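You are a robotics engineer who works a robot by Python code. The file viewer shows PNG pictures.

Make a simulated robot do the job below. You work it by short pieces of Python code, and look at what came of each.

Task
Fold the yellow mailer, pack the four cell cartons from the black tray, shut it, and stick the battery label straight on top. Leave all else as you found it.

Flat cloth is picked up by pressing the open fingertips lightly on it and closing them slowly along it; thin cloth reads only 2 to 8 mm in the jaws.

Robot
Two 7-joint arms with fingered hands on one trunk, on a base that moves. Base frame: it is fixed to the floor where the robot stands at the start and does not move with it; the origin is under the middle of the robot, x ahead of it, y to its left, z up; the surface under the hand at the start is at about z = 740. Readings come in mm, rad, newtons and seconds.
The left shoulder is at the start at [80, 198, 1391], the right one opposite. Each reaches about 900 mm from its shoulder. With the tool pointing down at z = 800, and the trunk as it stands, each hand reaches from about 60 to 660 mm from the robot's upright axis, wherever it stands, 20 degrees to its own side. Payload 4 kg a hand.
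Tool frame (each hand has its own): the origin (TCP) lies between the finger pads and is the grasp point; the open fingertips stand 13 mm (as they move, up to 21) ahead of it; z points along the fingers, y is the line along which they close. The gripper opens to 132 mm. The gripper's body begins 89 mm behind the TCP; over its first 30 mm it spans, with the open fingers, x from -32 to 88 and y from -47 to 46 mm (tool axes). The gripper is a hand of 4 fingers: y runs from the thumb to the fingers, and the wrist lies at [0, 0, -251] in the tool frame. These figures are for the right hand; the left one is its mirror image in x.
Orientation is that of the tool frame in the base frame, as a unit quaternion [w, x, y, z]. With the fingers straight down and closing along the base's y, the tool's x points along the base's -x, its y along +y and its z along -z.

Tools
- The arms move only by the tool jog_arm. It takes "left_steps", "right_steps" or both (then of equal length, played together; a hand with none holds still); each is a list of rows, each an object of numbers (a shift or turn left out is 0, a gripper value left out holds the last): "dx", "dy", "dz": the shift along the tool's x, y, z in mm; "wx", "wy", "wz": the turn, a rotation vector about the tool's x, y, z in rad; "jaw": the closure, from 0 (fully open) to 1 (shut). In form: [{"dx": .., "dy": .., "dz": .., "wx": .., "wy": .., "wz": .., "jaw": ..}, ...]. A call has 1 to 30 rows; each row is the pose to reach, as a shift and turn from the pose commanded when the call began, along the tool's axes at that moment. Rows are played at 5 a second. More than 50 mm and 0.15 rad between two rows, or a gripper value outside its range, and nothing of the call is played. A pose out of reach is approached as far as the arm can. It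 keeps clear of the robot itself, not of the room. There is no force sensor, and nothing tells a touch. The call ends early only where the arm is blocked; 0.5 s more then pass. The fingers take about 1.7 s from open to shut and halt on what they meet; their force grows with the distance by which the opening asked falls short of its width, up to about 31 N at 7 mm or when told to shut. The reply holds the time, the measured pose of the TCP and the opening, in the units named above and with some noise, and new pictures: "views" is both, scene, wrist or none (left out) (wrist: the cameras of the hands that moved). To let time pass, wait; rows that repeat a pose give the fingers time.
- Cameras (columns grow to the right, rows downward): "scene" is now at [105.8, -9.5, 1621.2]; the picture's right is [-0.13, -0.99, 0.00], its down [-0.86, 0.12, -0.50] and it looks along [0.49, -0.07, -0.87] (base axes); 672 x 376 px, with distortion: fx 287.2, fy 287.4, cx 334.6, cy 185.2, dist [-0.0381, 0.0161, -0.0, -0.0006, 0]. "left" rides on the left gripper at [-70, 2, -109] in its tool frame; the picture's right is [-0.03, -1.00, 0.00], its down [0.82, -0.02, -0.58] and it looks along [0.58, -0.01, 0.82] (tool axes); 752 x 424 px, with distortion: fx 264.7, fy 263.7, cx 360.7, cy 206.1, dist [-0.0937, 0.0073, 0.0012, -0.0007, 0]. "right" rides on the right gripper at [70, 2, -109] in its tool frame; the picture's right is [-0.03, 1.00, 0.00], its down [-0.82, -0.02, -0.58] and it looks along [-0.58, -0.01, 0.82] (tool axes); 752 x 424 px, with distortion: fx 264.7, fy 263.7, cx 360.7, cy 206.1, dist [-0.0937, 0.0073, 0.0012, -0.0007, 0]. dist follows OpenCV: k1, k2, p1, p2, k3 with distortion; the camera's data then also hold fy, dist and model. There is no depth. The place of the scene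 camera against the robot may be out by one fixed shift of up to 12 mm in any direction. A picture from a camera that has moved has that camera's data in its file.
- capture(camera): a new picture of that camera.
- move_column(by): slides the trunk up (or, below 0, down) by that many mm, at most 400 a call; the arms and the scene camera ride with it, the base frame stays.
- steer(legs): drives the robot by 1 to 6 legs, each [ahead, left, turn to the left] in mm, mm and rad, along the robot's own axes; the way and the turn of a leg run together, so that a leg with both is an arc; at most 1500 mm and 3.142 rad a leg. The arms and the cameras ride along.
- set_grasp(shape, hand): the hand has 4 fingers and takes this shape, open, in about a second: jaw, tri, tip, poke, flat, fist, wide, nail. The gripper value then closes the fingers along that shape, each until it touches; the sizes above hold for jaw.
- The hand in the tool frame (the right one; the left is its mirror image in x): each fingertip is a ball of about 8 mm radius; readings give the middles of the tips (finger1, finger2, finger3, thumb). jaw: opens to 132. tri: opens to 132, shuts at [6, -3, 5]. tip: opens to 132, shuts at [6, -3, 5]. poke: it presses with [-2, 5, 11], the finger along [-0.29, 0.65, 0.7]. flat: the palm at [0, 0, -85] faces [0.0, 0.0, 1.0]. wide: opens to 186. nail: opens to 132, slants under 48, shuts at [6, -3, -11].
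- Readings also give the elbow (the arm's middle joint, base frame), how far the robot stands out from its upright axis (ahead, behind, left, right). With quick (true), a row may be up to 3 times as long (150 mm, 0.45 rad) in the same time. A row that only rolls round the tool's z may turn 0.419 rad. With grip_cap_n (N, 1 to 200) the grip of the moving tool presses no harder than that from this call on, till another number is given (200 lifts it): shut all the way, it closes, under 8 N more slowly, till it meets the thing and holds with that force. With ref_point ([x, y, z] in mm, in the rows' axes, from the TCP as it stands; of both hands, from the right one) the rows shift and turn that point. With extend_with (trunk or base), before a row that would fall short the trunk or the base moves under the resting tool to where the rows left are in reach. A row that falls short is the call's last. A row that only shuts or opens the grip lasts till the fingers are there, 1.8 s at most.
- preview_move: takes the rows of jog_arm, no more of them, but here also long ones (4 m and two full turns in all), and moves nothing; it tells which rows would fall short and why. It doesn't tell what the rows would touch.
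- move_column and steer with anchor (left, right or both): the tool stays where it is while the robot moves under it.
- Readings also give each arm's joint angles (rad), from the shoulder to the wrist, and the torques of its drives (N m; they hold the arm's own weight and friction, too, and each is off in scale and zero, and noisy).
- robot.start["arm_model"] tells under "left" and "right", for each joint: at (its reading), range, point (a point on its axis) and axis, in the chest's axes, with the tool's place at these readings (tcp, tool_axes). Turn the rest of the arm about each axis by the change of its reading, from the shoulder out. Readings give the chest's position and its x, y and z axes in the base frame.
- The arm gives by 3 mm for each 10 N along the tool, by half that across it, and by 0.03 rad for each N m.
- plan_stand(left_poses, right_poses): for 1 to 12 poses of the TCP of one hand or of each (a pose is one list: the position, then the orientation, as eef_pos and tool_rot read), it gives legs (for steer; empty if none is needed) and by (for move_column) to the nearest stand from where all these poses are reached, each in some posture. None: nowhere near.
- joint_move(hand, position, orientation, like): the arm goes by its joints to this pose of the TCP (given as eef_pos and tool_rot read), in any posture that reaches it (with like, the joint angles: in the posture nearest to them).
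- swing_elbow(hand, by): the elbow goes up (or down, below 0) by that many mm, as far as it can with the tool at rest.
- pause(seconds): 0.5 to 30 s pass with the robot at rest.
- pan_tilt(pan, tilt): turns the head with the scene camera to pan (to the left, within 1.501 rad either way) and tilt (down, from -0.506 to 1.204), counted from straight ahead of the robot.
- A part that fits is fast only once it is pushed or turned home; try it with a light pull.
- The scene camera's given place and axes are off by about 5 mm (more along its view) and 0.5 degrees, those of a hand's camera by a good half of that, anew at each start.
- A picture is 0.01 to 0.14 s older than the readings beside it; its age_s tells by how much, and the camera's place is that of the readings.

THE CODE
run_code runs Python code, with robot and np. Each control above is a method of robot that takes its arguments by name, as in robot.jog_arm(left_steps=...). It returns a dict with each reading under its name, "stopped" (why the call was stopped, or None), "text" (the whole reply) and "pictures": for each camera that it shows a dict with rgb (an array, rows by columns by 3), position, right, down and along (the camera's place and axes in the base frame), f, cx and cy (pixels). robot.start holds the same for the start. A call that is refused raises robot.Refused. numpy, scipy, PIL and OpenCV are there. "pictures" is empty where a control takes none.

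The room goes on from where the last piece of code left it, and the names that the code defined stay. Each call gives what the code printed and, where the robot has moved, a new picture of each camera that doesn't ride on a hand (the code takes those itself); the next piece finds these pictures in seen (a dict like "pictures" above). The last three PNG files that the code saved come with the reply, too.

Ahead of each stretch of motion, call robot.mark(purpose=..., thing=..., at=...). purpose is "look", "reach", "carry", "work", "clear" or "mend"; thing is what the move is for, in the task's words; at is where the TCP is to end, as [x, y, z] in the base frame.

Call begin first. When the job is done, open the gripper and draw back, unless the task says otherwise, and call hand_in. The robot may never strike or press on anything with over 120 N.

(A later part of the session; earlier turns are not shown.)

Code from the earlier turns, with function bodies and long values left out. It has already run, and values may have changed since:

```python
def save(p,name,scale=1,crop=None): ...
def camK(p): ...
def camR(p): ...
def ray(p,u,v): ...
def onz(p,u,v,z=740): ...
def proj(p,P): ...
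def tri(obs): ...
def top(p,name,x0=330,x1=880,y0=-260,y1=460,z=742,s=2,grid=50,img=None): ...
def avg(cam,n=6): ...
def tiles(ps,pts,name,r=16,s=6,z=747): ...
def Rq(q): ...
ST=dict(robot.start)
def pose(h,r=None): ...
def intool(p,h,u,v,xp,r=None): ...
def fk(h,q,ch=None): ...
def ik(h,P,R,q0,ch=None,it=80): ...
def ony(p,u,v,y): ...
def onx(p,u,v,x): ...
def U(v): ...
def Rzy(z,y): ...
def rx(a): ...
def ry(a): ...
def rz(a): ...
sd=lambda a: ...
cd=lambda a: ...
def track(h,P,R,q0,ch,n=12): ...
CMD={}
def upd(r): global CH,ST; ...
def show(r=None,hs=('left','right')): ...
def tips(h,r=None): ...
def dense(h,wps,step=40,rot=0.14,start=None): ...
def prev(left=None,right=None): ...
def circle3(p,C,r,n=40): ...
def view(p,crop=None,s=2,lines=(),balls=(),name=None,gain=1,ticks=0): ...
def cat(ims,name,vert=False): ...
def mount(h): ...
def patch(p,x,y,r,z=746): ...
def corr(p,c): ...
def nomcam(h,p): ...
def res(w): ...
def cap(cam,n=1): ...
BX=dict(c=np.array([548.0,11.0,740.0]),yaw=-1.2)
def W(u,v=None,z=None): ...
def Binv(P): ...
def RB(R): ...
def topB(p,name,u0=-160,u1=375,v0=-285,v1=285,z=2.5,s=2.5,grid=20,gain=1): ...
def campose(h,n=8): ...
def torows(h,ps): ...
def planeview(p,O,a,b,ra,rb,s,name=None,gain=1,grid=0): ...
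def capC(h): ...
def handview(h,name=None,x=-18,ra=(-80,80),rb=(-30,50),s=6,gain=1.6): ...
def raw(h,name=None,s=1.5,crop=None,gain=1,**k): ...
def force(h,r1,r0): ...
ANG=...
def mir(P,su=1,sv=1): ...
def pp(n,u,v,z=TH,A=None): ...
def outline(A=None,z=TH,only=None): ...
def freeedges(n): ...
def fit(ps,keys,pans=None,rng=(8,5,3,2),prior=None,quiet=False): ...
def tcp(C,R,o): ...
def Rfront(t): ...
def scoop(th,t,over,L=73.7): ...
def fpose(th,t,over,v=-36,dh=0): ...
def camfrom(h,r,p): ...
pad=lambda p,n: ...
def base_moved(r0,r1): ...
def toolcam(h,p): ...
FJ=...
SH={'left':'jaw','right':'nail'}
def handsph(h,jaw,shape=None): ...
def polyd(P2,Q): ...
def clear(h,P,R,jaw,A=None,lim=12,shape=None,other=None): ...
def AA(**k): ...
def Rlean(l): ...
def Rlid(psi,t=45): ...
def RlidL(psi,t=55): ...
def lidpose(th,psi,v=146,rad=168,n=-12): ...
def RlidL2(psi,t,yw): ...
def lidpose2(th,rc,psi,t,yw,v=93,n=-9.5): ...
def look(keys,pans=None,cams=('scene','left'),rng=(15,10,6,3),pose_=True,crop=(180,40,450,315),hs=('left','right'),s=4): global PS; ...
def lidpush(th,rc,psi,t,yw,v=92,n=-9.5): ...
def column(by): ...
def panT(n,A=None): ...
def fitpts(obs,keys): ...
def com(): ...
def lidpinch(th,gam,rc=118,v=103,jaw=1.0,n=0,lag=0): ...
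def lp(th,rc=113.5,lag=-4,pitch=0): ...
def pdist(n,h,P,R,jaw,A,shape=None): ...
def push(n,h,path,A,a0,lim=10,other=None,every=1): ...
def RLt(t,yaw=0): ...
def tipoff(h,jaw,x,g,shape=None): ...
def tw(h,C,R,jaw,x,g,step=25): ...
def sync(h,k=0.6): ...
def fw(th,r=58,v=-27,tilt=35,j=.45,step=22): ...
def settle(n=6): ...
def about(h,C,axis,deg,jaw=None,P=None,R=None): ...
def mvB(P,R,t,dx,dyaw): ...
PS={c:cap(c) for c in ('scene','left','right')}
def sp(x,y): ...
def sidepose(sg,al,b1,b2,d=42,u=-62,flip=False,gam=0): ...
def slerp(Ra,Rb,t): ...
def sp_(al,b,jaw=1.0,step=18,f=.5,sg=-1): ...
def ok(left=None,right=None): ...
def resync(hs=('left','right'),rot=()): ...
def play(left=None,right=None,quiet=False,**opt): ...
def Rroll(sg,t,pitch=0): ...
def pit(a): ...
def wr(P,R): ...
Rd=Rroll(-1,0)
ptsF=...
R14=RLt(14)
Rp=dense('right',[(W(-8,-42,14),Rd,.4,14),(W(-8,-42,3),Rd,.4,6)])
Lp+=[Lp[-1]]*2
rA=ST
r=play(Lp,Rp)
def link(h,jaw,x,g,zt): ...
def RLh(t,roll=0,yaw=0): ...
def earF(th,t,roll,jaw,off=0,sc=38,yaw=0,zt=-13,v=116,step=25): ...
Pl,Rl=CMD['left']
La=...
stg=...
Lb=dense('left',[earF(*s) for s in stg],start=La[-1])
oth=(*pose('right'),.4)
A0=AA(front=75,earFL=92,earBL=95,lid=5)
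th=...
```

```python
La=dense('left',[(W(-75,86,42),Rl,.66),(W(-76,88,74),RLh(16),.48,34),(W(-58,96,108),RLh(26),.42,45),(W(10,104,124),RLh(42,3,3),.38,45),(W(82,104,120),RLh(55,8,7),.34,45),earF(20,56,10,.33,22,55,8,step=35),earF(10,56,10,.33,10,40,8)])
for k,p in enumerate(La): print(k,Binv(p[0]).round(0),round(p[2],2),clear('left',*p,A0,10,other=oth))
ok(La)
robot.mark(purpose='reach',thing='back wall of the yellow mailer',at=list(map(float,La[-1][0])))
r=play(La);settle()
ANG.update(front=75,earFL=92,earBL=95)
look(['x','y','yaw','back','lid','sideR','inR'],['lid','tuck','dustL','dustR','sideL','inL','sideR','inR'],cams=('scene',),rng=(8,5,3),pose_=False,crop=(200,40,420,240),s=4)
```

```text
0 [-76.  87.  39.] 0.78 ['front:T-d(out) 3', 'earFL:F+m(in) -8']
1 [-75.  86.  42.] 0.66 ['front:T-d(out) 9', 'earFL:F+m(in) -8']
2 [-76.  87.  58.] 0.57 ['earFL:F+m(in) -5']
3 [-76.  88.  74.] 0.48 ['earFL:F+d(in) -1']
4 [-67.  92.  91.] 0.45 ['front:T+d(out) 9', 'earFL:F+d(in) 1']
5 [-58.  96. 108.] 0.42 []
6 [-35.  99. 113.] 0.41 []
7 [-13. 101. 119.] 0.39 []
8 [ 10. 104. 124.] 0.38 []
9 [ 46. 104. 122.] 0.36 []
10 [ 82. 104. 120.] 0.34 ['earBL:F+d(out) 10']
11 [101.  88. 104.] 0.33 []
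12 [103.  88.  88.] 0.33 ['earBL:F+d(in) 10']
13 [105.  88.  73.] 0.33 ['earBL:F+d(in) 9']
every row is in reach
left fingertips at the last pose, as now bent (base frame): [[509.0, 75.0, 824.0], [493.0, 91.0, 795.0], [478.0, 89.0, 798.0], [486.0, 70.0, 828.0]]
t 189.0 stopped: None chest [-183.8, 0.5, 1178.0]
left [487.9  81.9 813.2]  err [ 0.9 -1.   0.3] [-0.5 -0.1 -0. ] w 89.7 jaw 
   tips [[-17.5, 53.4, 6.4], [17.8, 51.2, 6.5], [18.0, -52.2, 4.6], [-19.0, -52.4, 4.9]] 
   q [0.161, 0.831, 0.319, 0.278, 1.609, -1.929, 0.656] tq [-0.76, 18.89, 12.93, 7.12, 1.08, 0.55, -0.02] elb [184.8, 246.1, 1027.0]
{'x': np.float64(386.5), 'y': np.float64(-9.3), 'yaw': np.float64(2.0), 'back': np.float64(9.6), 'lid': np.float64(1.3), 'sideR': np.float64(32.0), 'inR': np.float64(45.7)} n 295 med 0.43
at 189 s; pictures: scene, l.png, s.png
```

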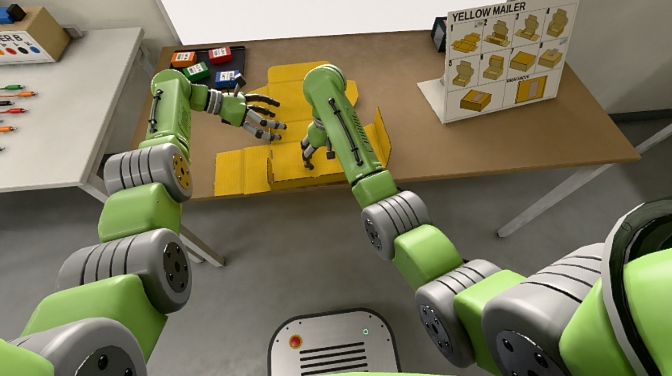

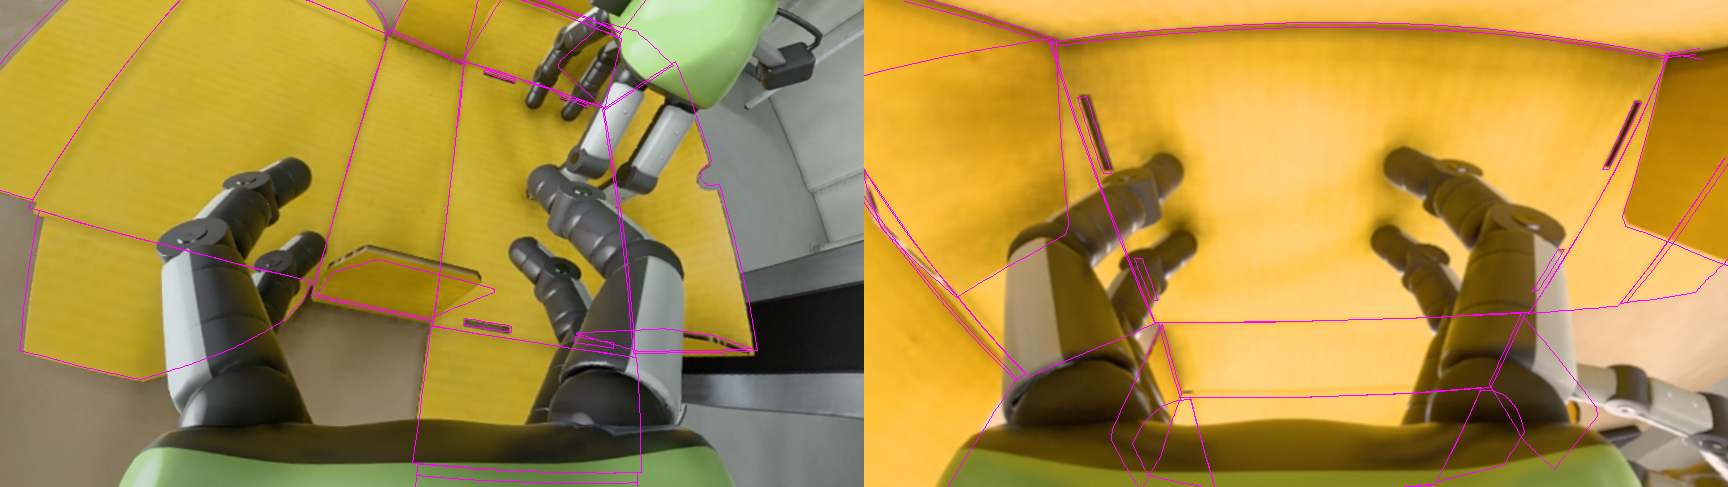

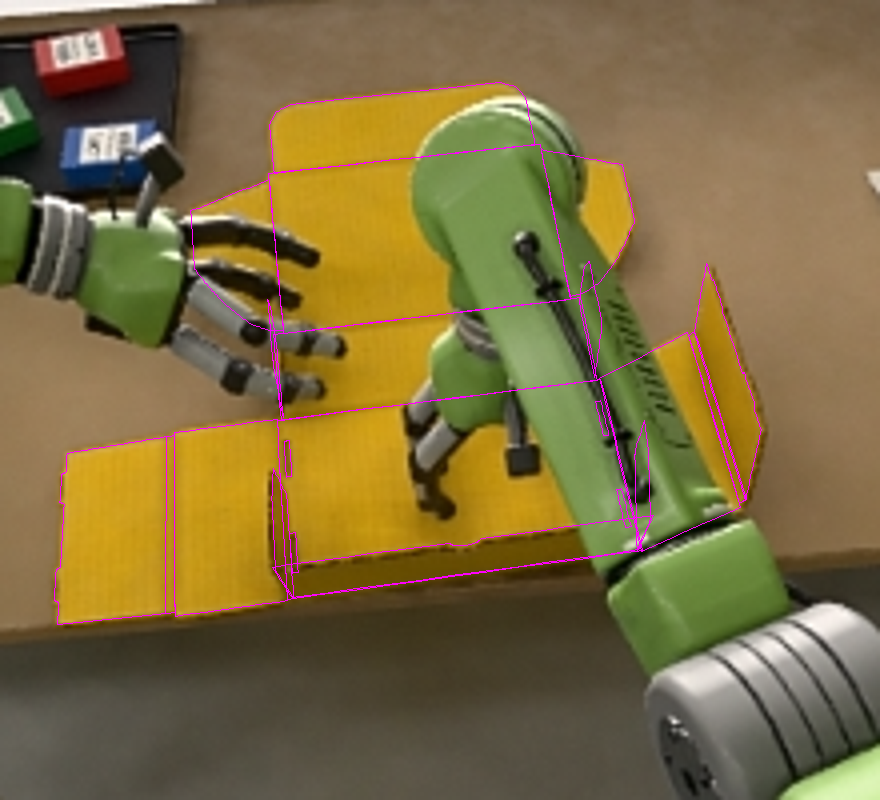

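```python
ANG.update(earBL=101,earFL=90);sync('left',.5)
stg=[(10,56,10,.33,0,38,8),(25,62,15,.3,0,38,7),(40,70,16,.3,0,38,5),(55,79,14,.3,0,38,2),(66,86,10,.33,0,38,0),(76,90,6,.4,0,38,0)]
Lb=dense('left',[earF(*s,v=110,step=22) for s in stg]);ok(Lb)
robot.mark(purpose='work',thing='back wall of the yellow mailer',at=list(map(float,Lb[-1][0])))
r=play(Lb);settle()
ANG.update(back=76,lid=5)
look(['x','y','yaw','back','lid','sideR','inR'],['lid','tuck','dustL','dustR','sideL','inL','sideR','inR'],cams=('scene',),rng=(12,8,5,3),pose_=False,crop=(200,20,420,220),s=5)
```

```text
every row is in reach
left fingertips at the last pose, as now bent (base frame): [[446.0, 84.0, 860.0], [441.0, 84.0, 825.0], [338.0, 81.0, 836.0], [342.0, 81.0, 873.0]]
t 191.3 stopped: None chest [-184.9, -0.3, 1177.6]
left [390.6  88.2 849. ]  err [-0.9  0.3  0.6] [ 0.3 -0.3 -0.1] w 68.9 jaw 
   tips [[-17.7, 40.5, 5.6], [17.4, 42.1, 6.1], [17.9, -40.4, 4.8], [-18.4, -44.4, 4.6]] 
   q [0.281, 0.367, 0.658, 0.284, 2.325, -2.279, 0.656] tq [-0.98, 15.09, 12.61, 6.14, 1.34, 0.53, -0.01] elb [108.3, 259.4, 961.4]
{'x': np.float64(386.6), 'y': np.float64(-9.2), 'yaw': np.float64(2.2), 'back': np.float64(40.7), 'lid': np.float64(54.8), 'sideR': np.float64(31.2), 'inR': np.float64(46.6)} n 198 med 0.4
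at 192 s; pictures: scene, l.png, s.png
```

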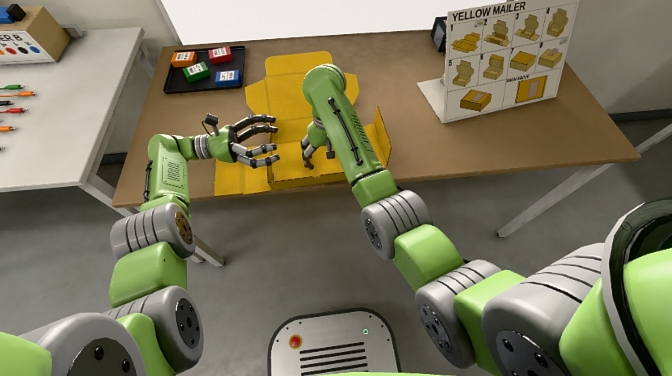

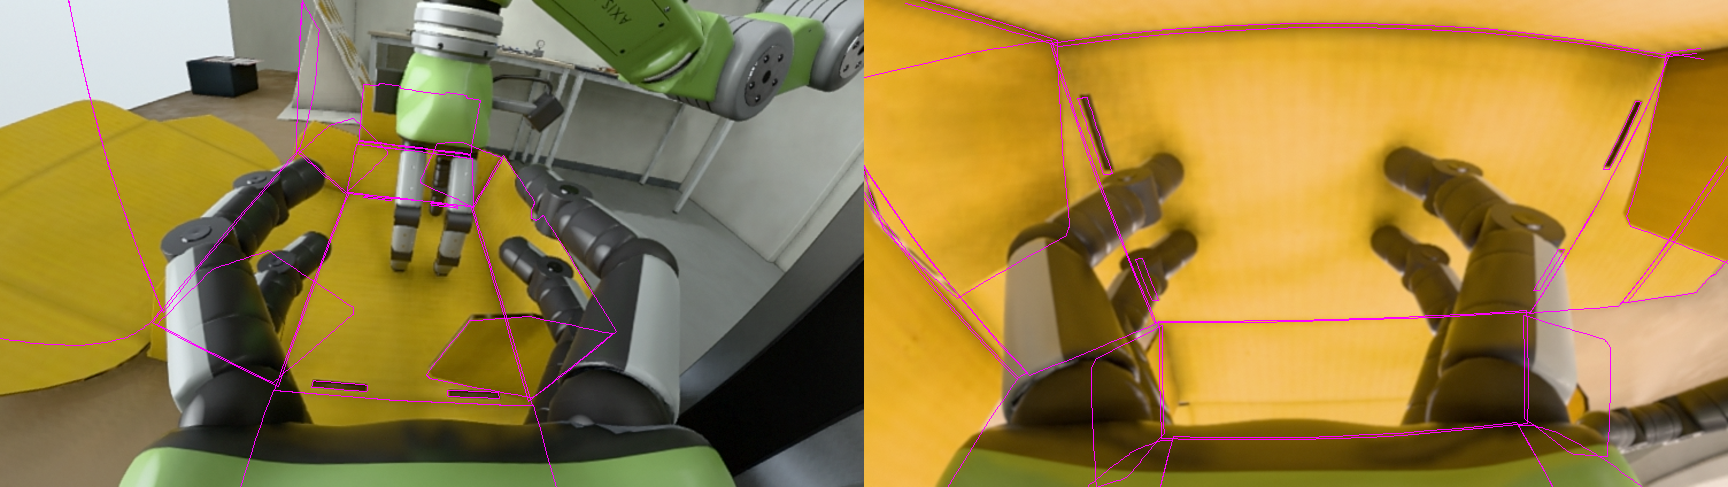

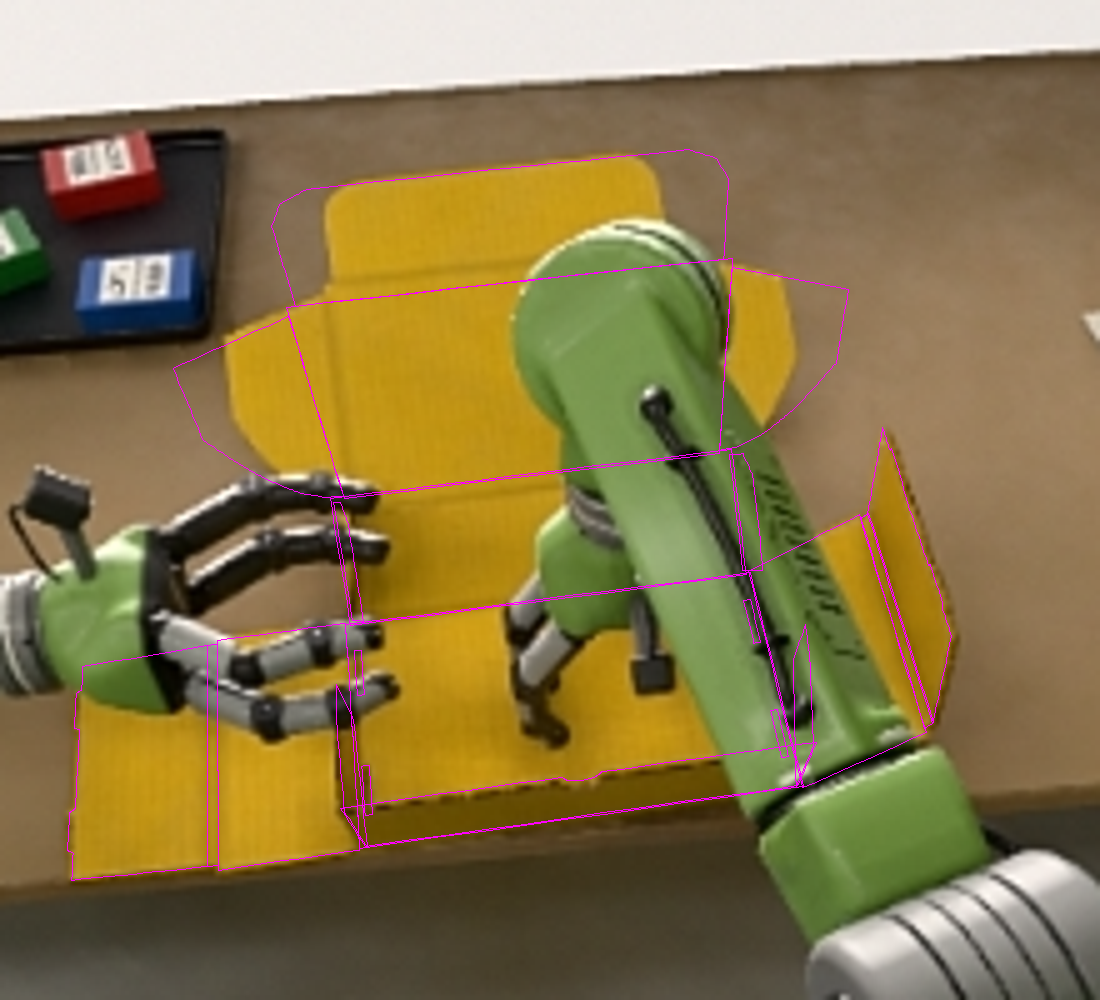

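```python
ANG.update(back=12,lid=3)
look(['x','y','yaw','back','lid','sideR','inR'],['lid','tuck','dustL','dustR','sideL','inL','sideR','inR'],cams=('scene',),rng=(12,8,5,3),pose_=False,crop=(220,90,330,190),s=9,hs=())
cat([view(PS['left'],(60,100,400,400),3,gain=1.3),view(PS['left'],(60,100,400,400),3,outline(),gain=1.3)],'l.png');
```

```text
{'x': np.float64(386.2), 'y': np.float64(-9.2), 'yaw': np.float64(2.2), 'back': np.float64(17.8), 'lid': np.float64(2.4), 'sideR': np.float64(31.7), 'inR': np.float64(46.0)} n 285 med 0.41
at 192 s; pictures: s.png
```

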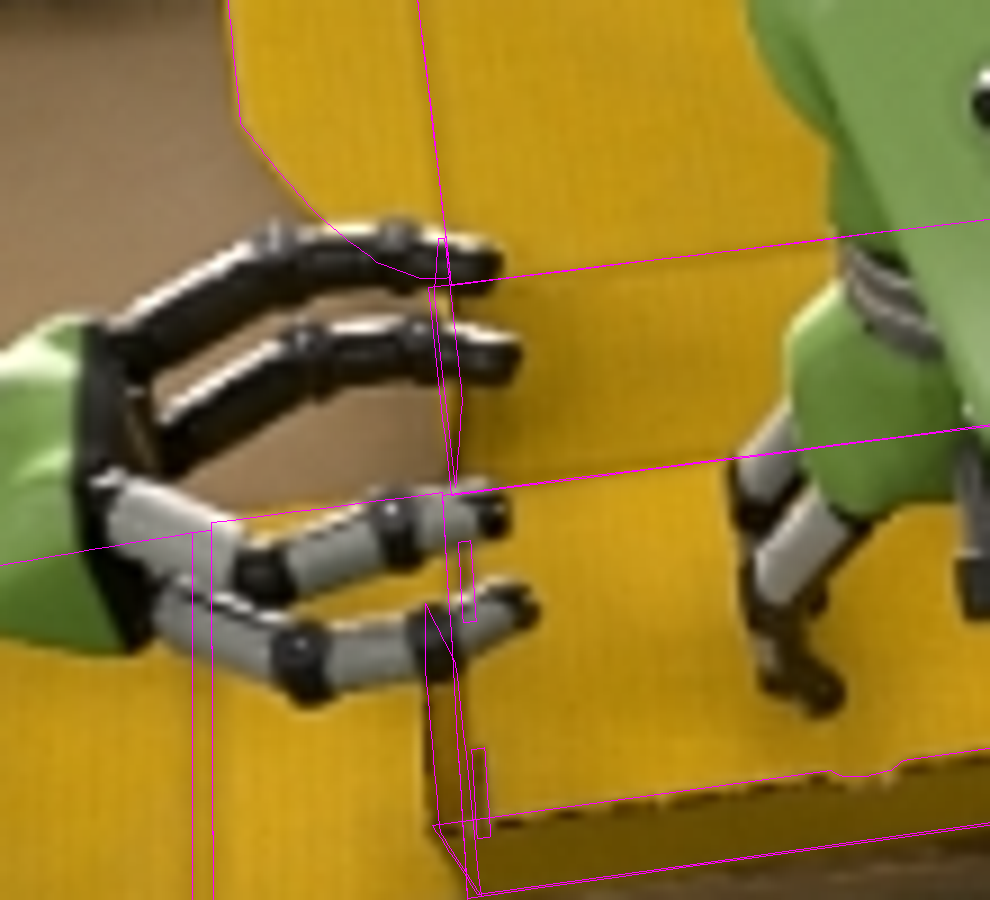

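```python
cat([view(PS['left'],(80,120,360,400),3,gain=1.3),view(PS['left'],(80,120,360,400),3,outline(only=['earBL','back']),gain=1.3)],'l.png')
cat([view(PS['right'],(500,200,700,400),4,gain=.8),view(PS['right'],(500,200,700,400),4,outline(only=['earBL','back']),gain=.8)],'r.png')
print(clear('left',*pose('left'),.4,ANG,20))
```

```text
['earBL:F+d(out) 7', 'earFL:T+m(in) 9']
at 192 s; pictures: l.png, r.png
```

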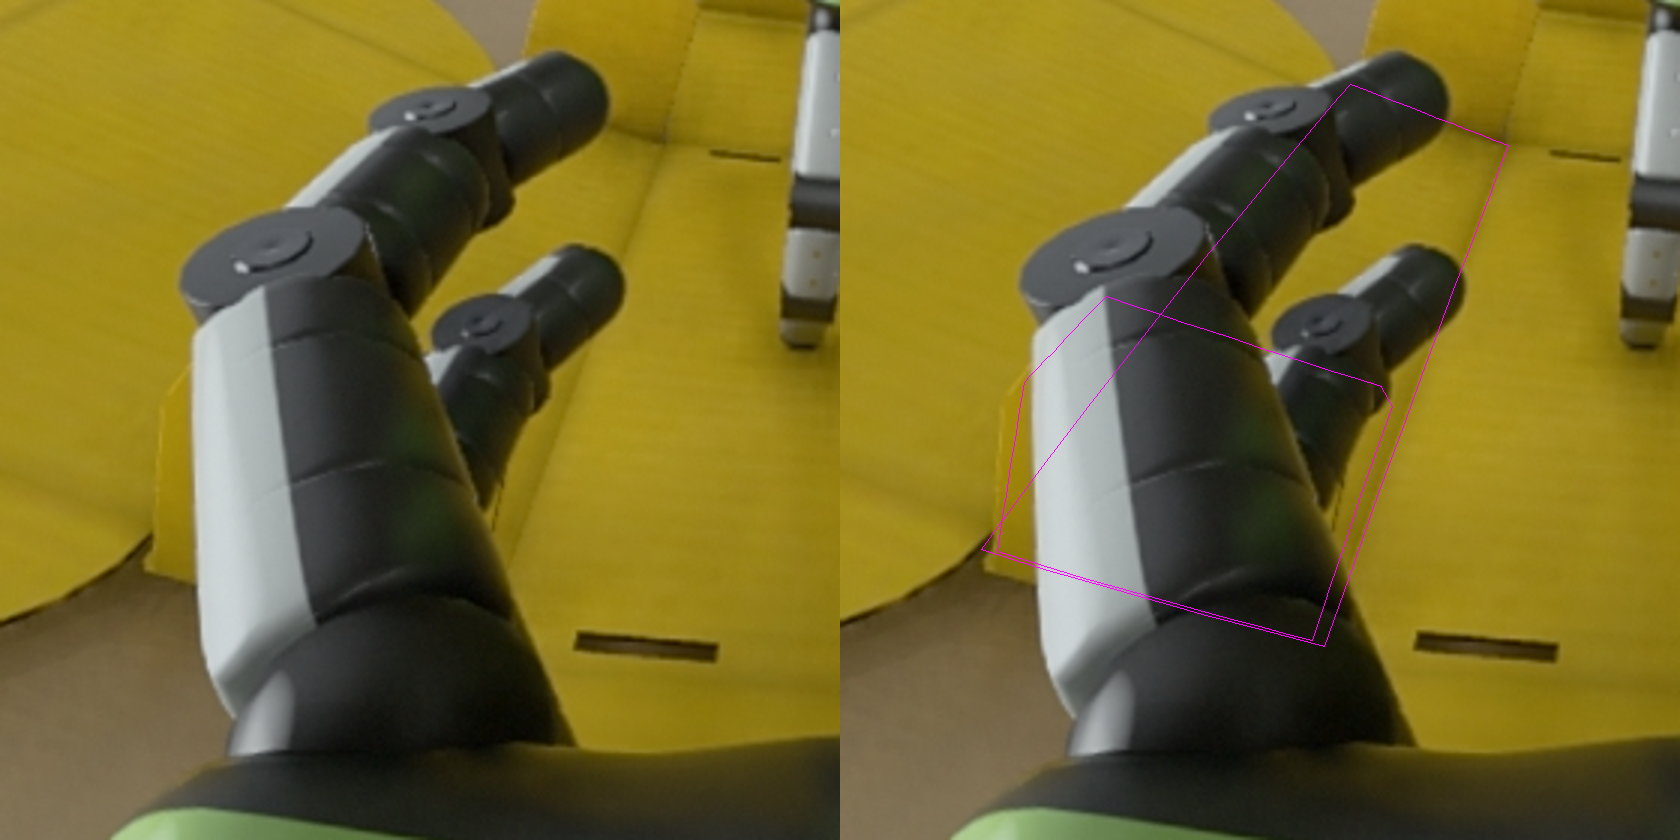

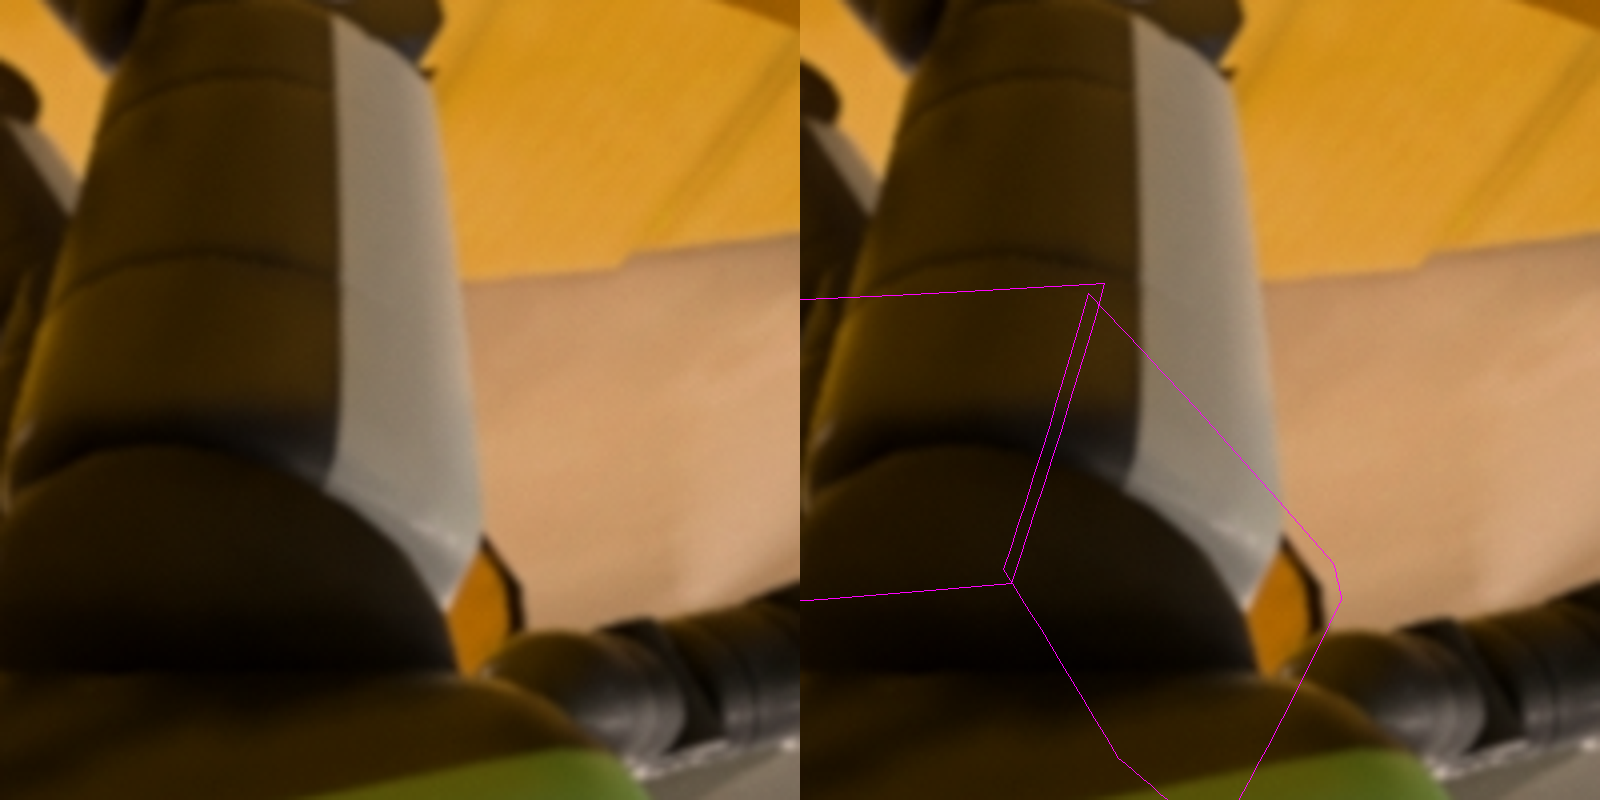

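```python
from scipy.optimize import brentq
ANG['earBL']=103;sync('left',.5)
def hookR(th,yaw,roll,jaw,bias=-.03):
    d=U(link('left',jaw,18,1,-17)-link('left',jaw,18,1,-47));er=rz(BX['yaw'])@np.array([cd(th),0,sd(th)])
    t=brentq(lambda t:(RLh(t,roll,yaw)@d)@er-bias,40,110);return t
def hk(th,yaw,roll,jaw,off=0,sc=27,step=20,t=None):
    t=t or hookR(th,yaw,roll,jaw);return earF(th,t,roll,jaw,off+1,sc,yaw,-36,112,step)
stg=[(18,12,4,.45),(30,14,6,.45),(45,14,8,.45),(60,11,9,.45),(72,6,8,.47),(82,2,6,.5)]
print([round(hookR(*s),1) for s in stg])
Pl,Rl=CMD['left']
e0=hk(18,12,4,.45,11)
La=dense('left',[(W(22,96,124),slerp(Rl,e0[1],.25),.42,30),(W(70,88,126),slerp(Rl,e0[1],.7),.45,45),hk(24,12,4,.45,14,56,35,t=hookR(18,12,4,.45)),e0])
Lb=dense('left',[hk(*s) for s in stg],start=La[-1])
oth=(*pose('right'),.4)
for k,p in enumerate(La): print(k,Binv(p[0]).round(0),round(p[2],2),clear('left',*p,ANG,10,other=oth))
th=18
for k,p in enumerate(Lb):
    while pdist('earBL','left',*p,AA(back=th))[0]<0 and th<100: th+=1
    print(k,th,Binv(p[0]).round(0),round(p[2],2),clear('left',*p,AA(back=th,lid=6),10,other=oth))
prev(La+Lb);
```

```text
[71.5, 75.4, 80.2, 84.7, 87.6, 88.3]
0 [ 22.  96. 124.] 0.42 []
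1 [ 46.  92. 125.] 0.44 []
2 [ 70.  88. 126.] 0.45 []
3 [ 82.  75. 113.] 0.45 []
4 [95. 62. 99.] 0.45 []
5 [102.  62.  81.] 0.45 []
6 [110.  62.  64.] 0.45 ['back:F+d(in) 10', 'lid:F+d(in) 6', 'earBL:T+p(out) 1']
0 19 [99. 62. 60.] 0.45 ['back:F+d(in) 5', 'lid:F+d(in) 5', 'earBL:F+m(in) 0', 'earBL:T+p(out) 9']
1 31 [90. 61. 77.] 0.45 ['back:F+d(in) 8', 'lid:F+d(in) 7', 'earBL:F+m(in) 0']
2 40 [81. 62. 86.] 0.45 ['back:F+d(in) 7', 'lid:F+d(in) 7', 'earBL:F+m(in) 0', 'HAND T+d-F-p 25']
3 46 [73. 63. 94.] 0.45 ['earBL:F+m(in) 0', 'HAND T+d-F-p 22']
4 55 [ 62.  64. 100.] 0.45 ['lid:F+m(in) 10', 'earBL:F+m(in) 0', 'HAND T+d-F-p 23']
5 61 [ 50.  66. 105.] 0.45 ['earBL:F+m(in) 0', 'HAND T+d-F-p 27']
6 68 [ 40.  68. 106.] 0.46 ['earBL:F+m(in) 0']
7 73 [ 30.  70. 107.] 0.47 ['earBL:F+m(in) 0']
8 83 [ 13.  74. 104.] 0.5 ['dustL:F-p(in) 9', 'earBL:F+m(in) 0', 'earFL:T+p(out) 5']
every row is in reach
left fingertips at the last pose, as now bent (base frame): [[446.0, 63.0, 856.0], [444.0, 64.0, 820.0], [349.0, 57.0, 831.0], [353.0, 56.0, 868.0]]
at 192 s; pictures: scene
```

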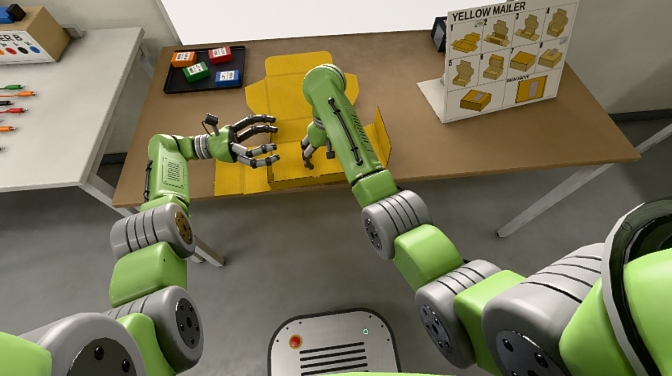

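```python
stg=[(18,11,4,.38),(30,13,6,.41),(45,14,8,.45)]
e0=hk(18,11,4,.38,9);t0=hookR(18,11,4,.38)
La=dense('left',[(W(22,96,124),slerp(Rl,e0[1],.25),.4,30),(W(66,86,126),slerp(Rl,e0[1],.7),.38,45),hk(24,11,4,.38,12,56,35,t=t0),e0])
Lb=dense('left',[hk(*s) for s in stg],start=La[-1])
for k,p in enumerate(La): print(k,Binv(p[0]).round(0),clear('left',*p,ANG,10,other=oth))
ok(La+Lb)
robot.mark(purpose='mend',thing='back wall of the yellow mailer',at=list(map(float,Lb[-1][0])))
r=play(La+Lb);settle()
ANG.update(back=44,lid=3)
look(['x','y','yaw','back','lid'],['lid','tuck','dustL','dustR','sideL','inL','sideR','inR'],cams=('scene',),rng=(12,8,5,3),pose_=False,crop=(200,20,420,220),s=4)
```

```text
0 [ 22.  96. 124.] []
1 [ 44.  91. 125.] []
2 [ 66.  86. 126.] []
3 [ 78.  74. 110.] []
4 [90. 62. 95.] []
5 [98. 62. 77.] ['earBL:F+m(out) 8']
6 [105.  62.  60.] ['back:F+d(in) 6', 'lid:F+d(in) 2', 'earBL:F+m(in) 9', 'earBL:T+p(out) 5']
every row is in reach
left fingertips at the last pose, as now bent (base frame): [[506.0, 62.0, 843.0], [502.0, 67.0, 808.0], [410.0, 41.0, 822.0], [417.0, 36.0, 858.0]]
t 194.5 stopped: None chest [-184.7, -0.6, 1177.6]
left [457.2  56.  833.2]  err [ 0.6 -0.  -1.1] [0.2 0.  0. ] w 72.5 jaw 
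   tips [[-17.6, 43.2, 4.9], [18.4, 46.5, 4.9], [17.3, -42.8, 4.2], [-18.4, -44.4, 4.6]] 
   q [0.192, 0.309, 0.681, 0.44, 1.967, -1.792, 0.572] tq [-0.59, 14.17, 12.49, 6.44, 1.2, 0.25, -0.01] elb [100.3, 237.0, 956.8]
{'x': np.float64(386.9), 'y': np.float64(-9.2), 'yaw': np.float64(2.2), 'back': np.float64(41.2), 'lid': np.float64(0.4)} n 323 med 0.42
at 195 s; pictures: scene, l.png, s.png
```

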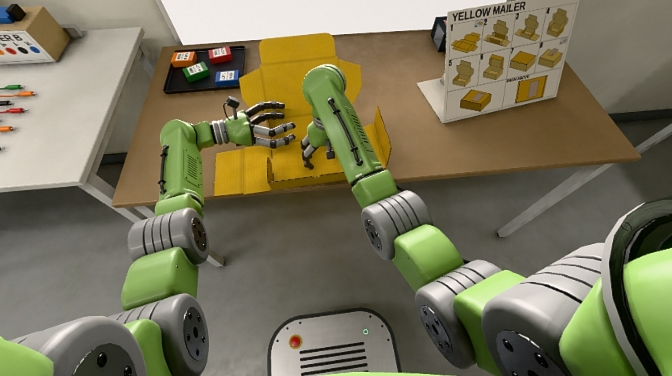

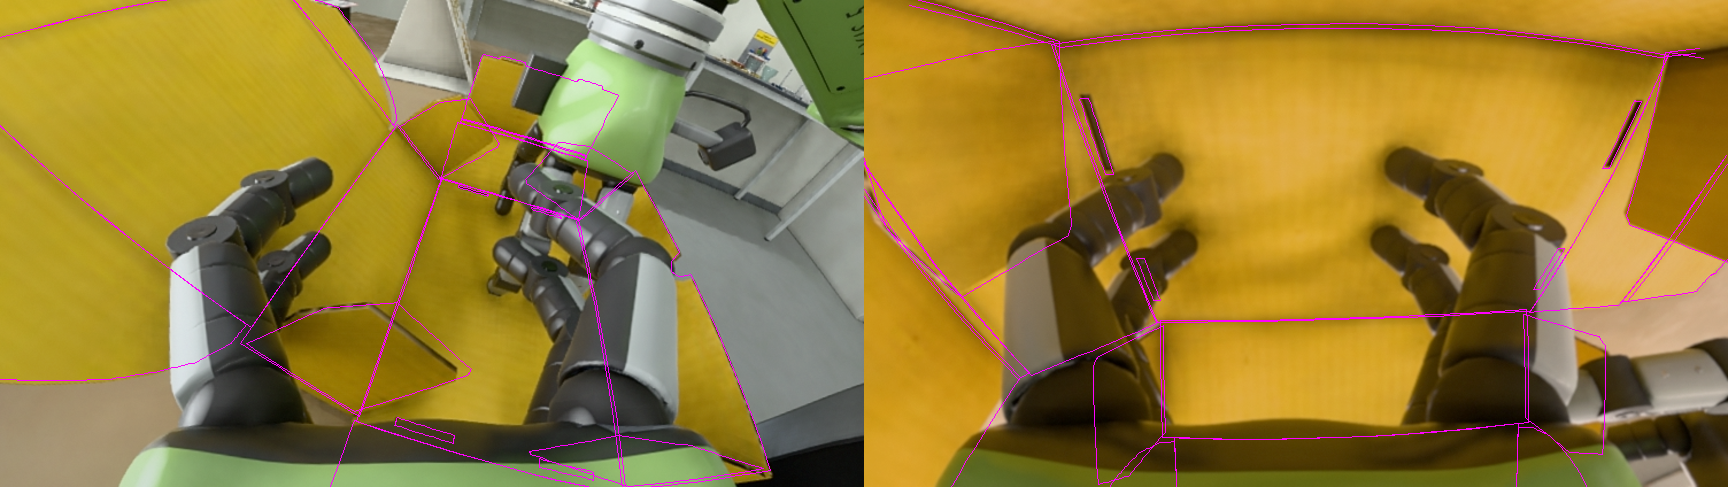

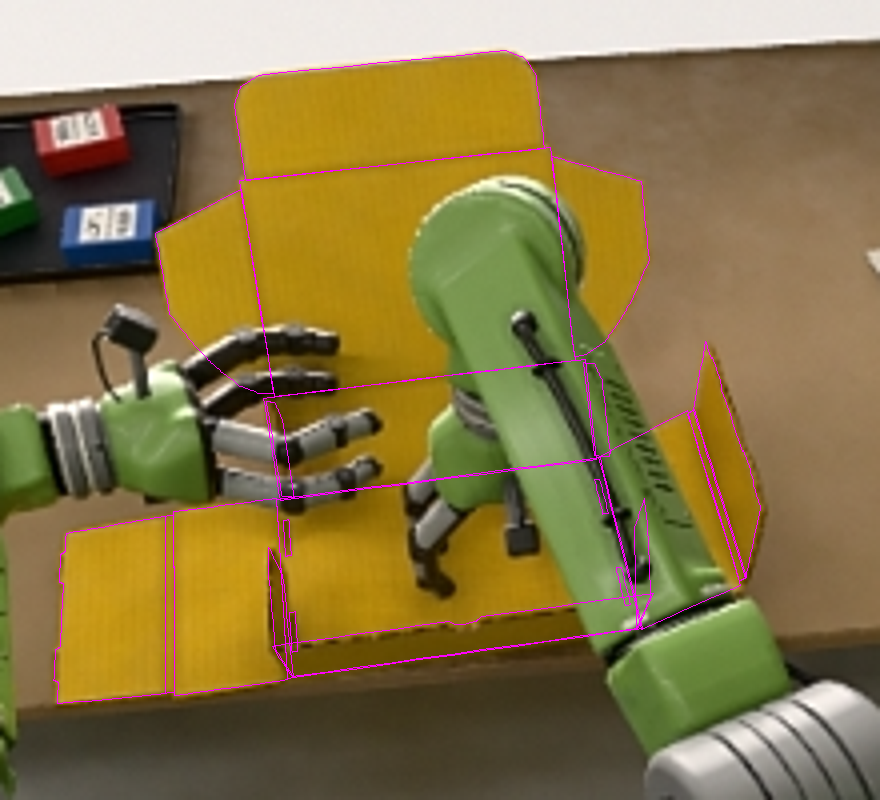

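```python
stg=[(60,11,9,.45),(72,6,8,.47),(83,2,6,.5)]
Lb=dense('left',[hk(*s) for s in stg]);ok(Lb)
robot.mark(purpose='work',thing='back wall of the yellow mailer',at=list(map(float,Lb[-1][0])))
r=play(Lb);settle()
ANG.update(back=80,lid=3)
look(['x','y','yaw','back','lid'],['lid','tuck','dustL','dustR','sideL','inL','sideR','inR'],cams=('scene',),rng=(12,8,5,3),pose_=False,crop=(200,20,420,220),s=4)
print(clear('left',*pose('left'),.5,ANG,12))
```

```text
every row is in reach
left fingertips at the last pose, as now bent (base frame): [[442.0, 63.0, 856.0], [443.0, 64.0, 820.0], [351.0, 57.0, 830.0], [355.0, 56.0, 867.0]]
t 196.4 stopped: None chest [-184.9, -0.5, 1177.6]
left [396.4  64.3 845.3]  err [ 1.1 -0.7  1.3] [ 0.2 -0.4  0.2] w 65.8 jaw 
   tips [[-17.9, 40.2, 5.6], [18.1, 41.3, 5.2], [17.7, -40.2, 5.7], [-18.6, -40.8, 4.1]] 
   q [0.236, 0.286, 0.677, 0.403, 2.243, -2.142, 0.63] tq [-0.74, 12.44, 11.08, 5.59, 0.48, 0.22, 0.18] elb [94.6, 246.5, 950.3]
{'x': np.float64(386.5), 'y': np.float64(-8.9), 'yaw': np.float64(2.3), 'back': np.float64(77.2), 'lid': np.float64(6.4)} n 290 med 0.4
['earBL:F+m(in) -1', 'earFL:T+p(out) 6']
at 196 s; pictures: scene, l.png, s.png
```

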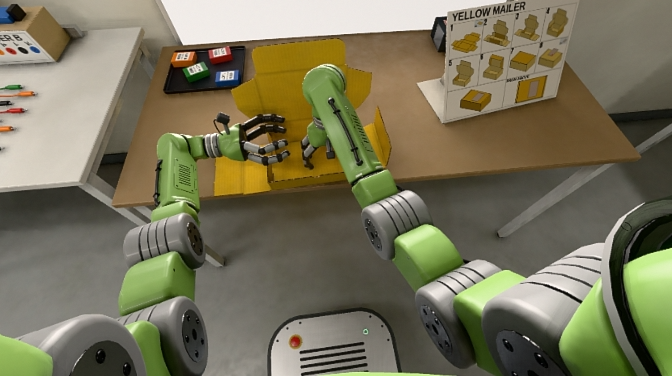

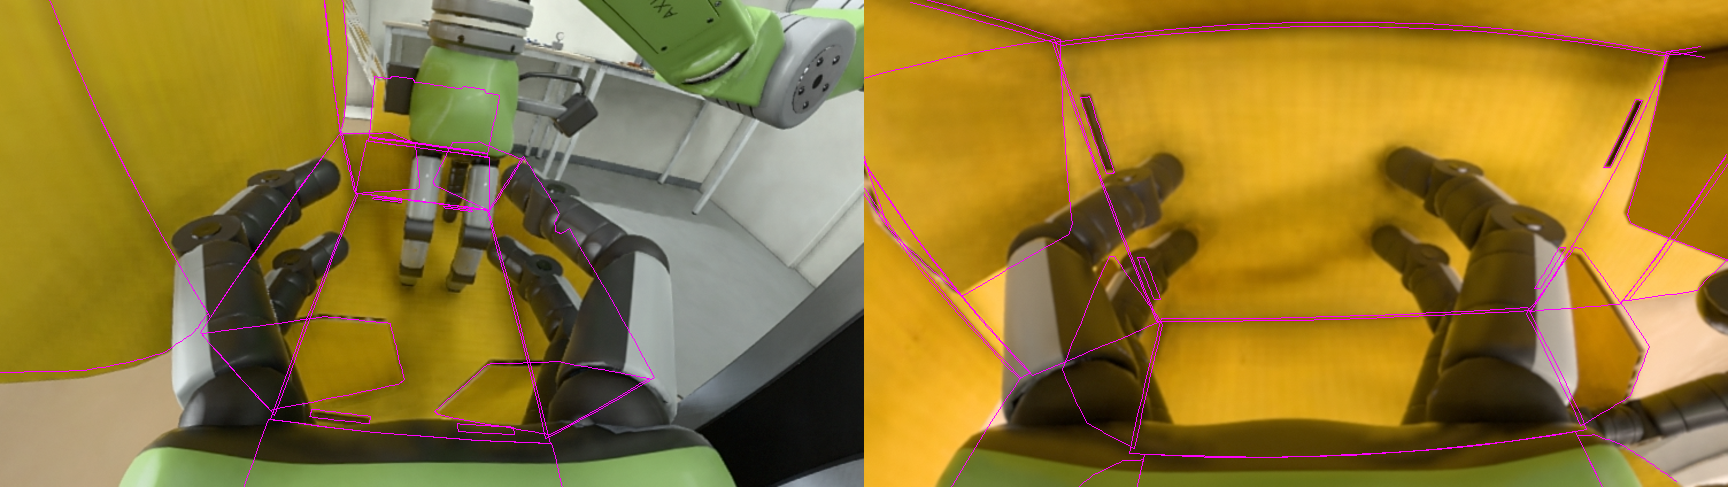

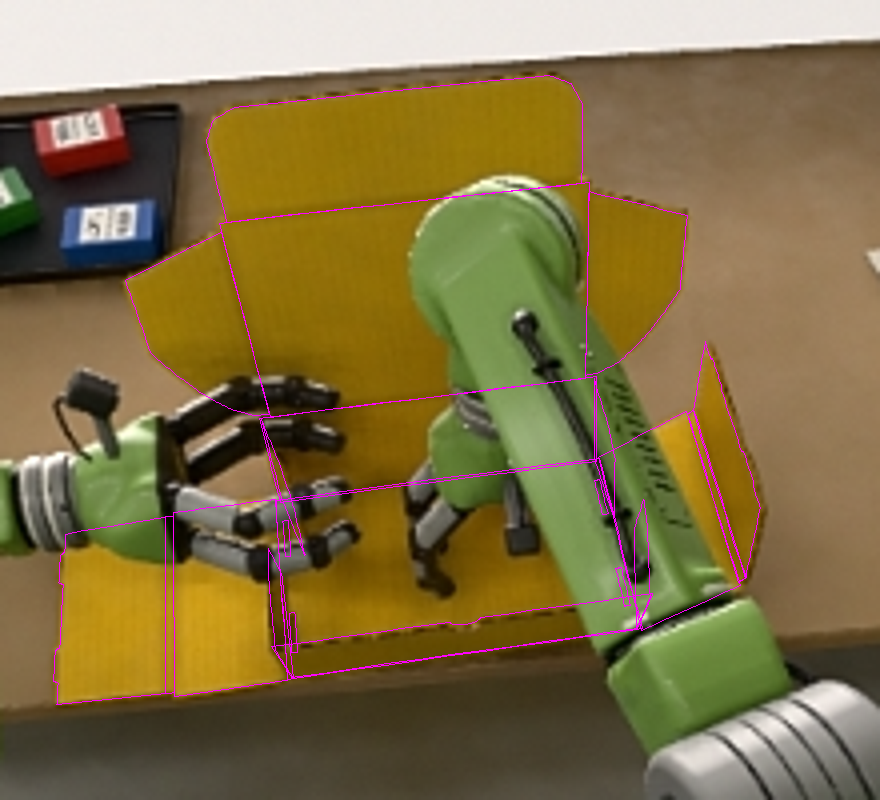

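```python
sync('left',.5)
RH=RLh(89.5,-1.5,0)
Lp=dense('left',[(W(7,74,102),RLh(89,2,1),.5,8),(W(3,74,98),RH,.5,6),(W(3,74,93.5),RH,.5,3)])
ok(Lp)
robot.mark(purpose='work',thing='front and back walls of the yellow mailer',at=list(map(float,Lp[-1][0])))
rA=ST;r=play(Lp);settle();print(force('left',r,rA))
ANG.update(back=86,lid=6,front=90)
look(['x','y','yaw','back','lid','sideR','inR'],['lid','tuck','dustL','dustR','sideL','inL','sideR','inR'],cams=('scene',),rng=(12,8,5,3),pose_=False,crop=(200,20,420,220),s=4)
```

```text
every row is in reach
left fingertips at the last pose, as now bent (base frame): [[427.0, 62.0, 851.0], [428.0, 62.0, 815.0], [346.0, 59.0, 814.0], [345.0, 59.0, 851.0]]
t 197.6 stopped: None chest [-185.8, -0.7, 1177.1]
left [389.5  66.2 840.1]  err [3.  1.  6.6] [ 0.9  0.3 -0.1] w 64.5 jaw 
   tips [[-17.9, 40.2, 5.6], [17.2, 39.5, 5.3], [17.5, -39.1, 5.0], [-18.6, -40.8, 4.1]] 
   q [0.237, 0.328, 0.618, 0.396, 2.278, -2.203, 0.522] tq [-0.89, 4.62, 4.48, 1.58, -2.94, -1.9, -0.27] elb [102.2, 246.7, 949.1]
[ 3.309 -0.419 14.484]
{'x': np.float64(387.5), 'y': np.float64(-8.7), 'yaw': np.float64(2.4), 'back': np.float64(76.9), 'lid': np.float64(4.9), 'sideR': np.float64(29.9), 'inR': np.float64(48.3)} n 303 med 0.39
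at 198 s; pictures: scene, l.png, s.png
```

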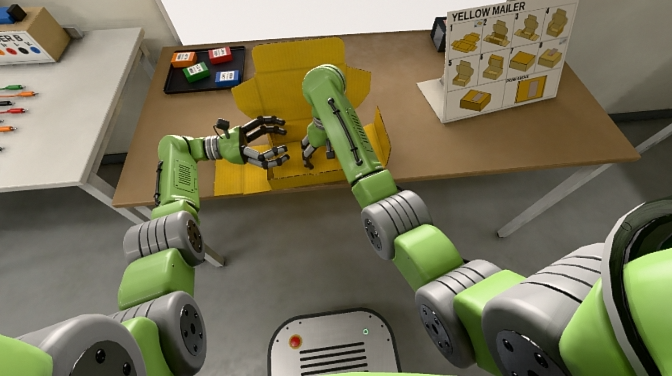

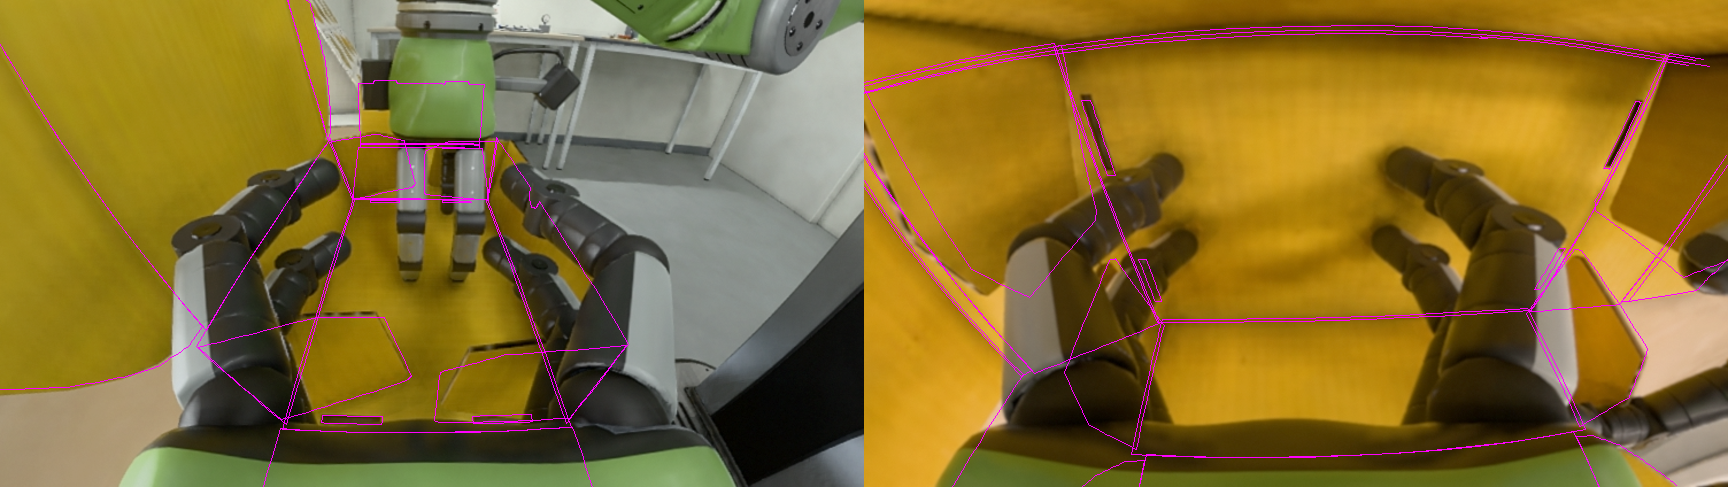

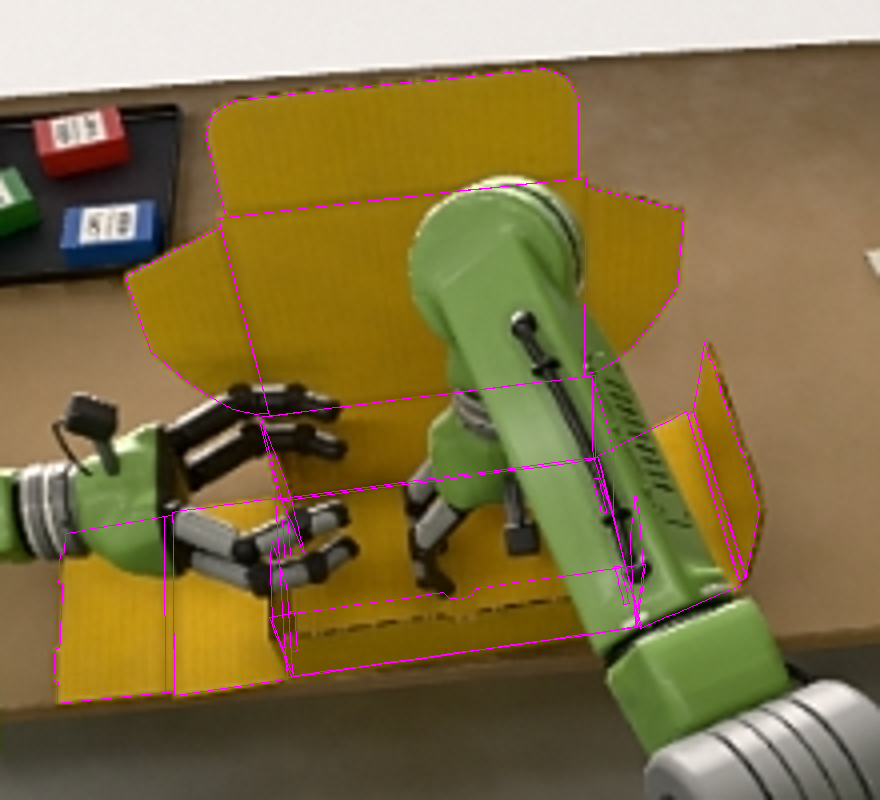

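```python
Lp=[(W(3,74,92),RLh(89.5,-1.8),.6),(W(3,74,90.5),RLh(89.5,-2.1),.7),(W(3,74,89.5),RLh(89.5,-2.4),.8)]
robot.mark(purpose='work',thing='front and back walls of the yellow mailer',at=list(map(float,Lp[-1][0])))
r=play(Lp);settle();print(force('left',r,rA))
ANG.update(back=83,lid=6,front=87)
look(['x','y','yaw','back','lid','sideR','inR'],['lid','tuck','dustL','dustR','sideL','inL','sideR','inR'],cams=('scene',),rng=(12,8,5,3),pose_=False,crop=(200,20,420,220),s=4)
```

```text
t 198.7 stopped: None chest [-186.2, -0.4, 1177.0]
left [389.2  65.  836.3]  err [ 1.8 -0.3  6.8] [ 1.1 -0.1  0.1] w 30.1 jaw 
   tips [[-18.0, 23.8, 5.6], [17.5, 23.4, 5.1], [18.0, -20.2, 4.6], [-19.1, -22.8, 5.1]] 
   q [0.237, 0.333, 0.602, 0.4, 2.267, -2.19, 0.487] tq [-0.9, 4.9, 4.6, 1.73, -2.9, -1.53, -0.11] elb [100.7, 245.3, 944.9]
[ 1.428  0.133 14.87 ]
{'x': np.float64(387.0), 'y': np.float64(-8.5), 'yaw': np.float64(2.3), 'back': np.float64(82.3), 'lid': np.float64(6.0), 'sideR': np.float64(-339.9), 'inR': np.float64(-260.7)} n 273 med 0.39
at 200 s; pictures: scene, l.png, s.png
```

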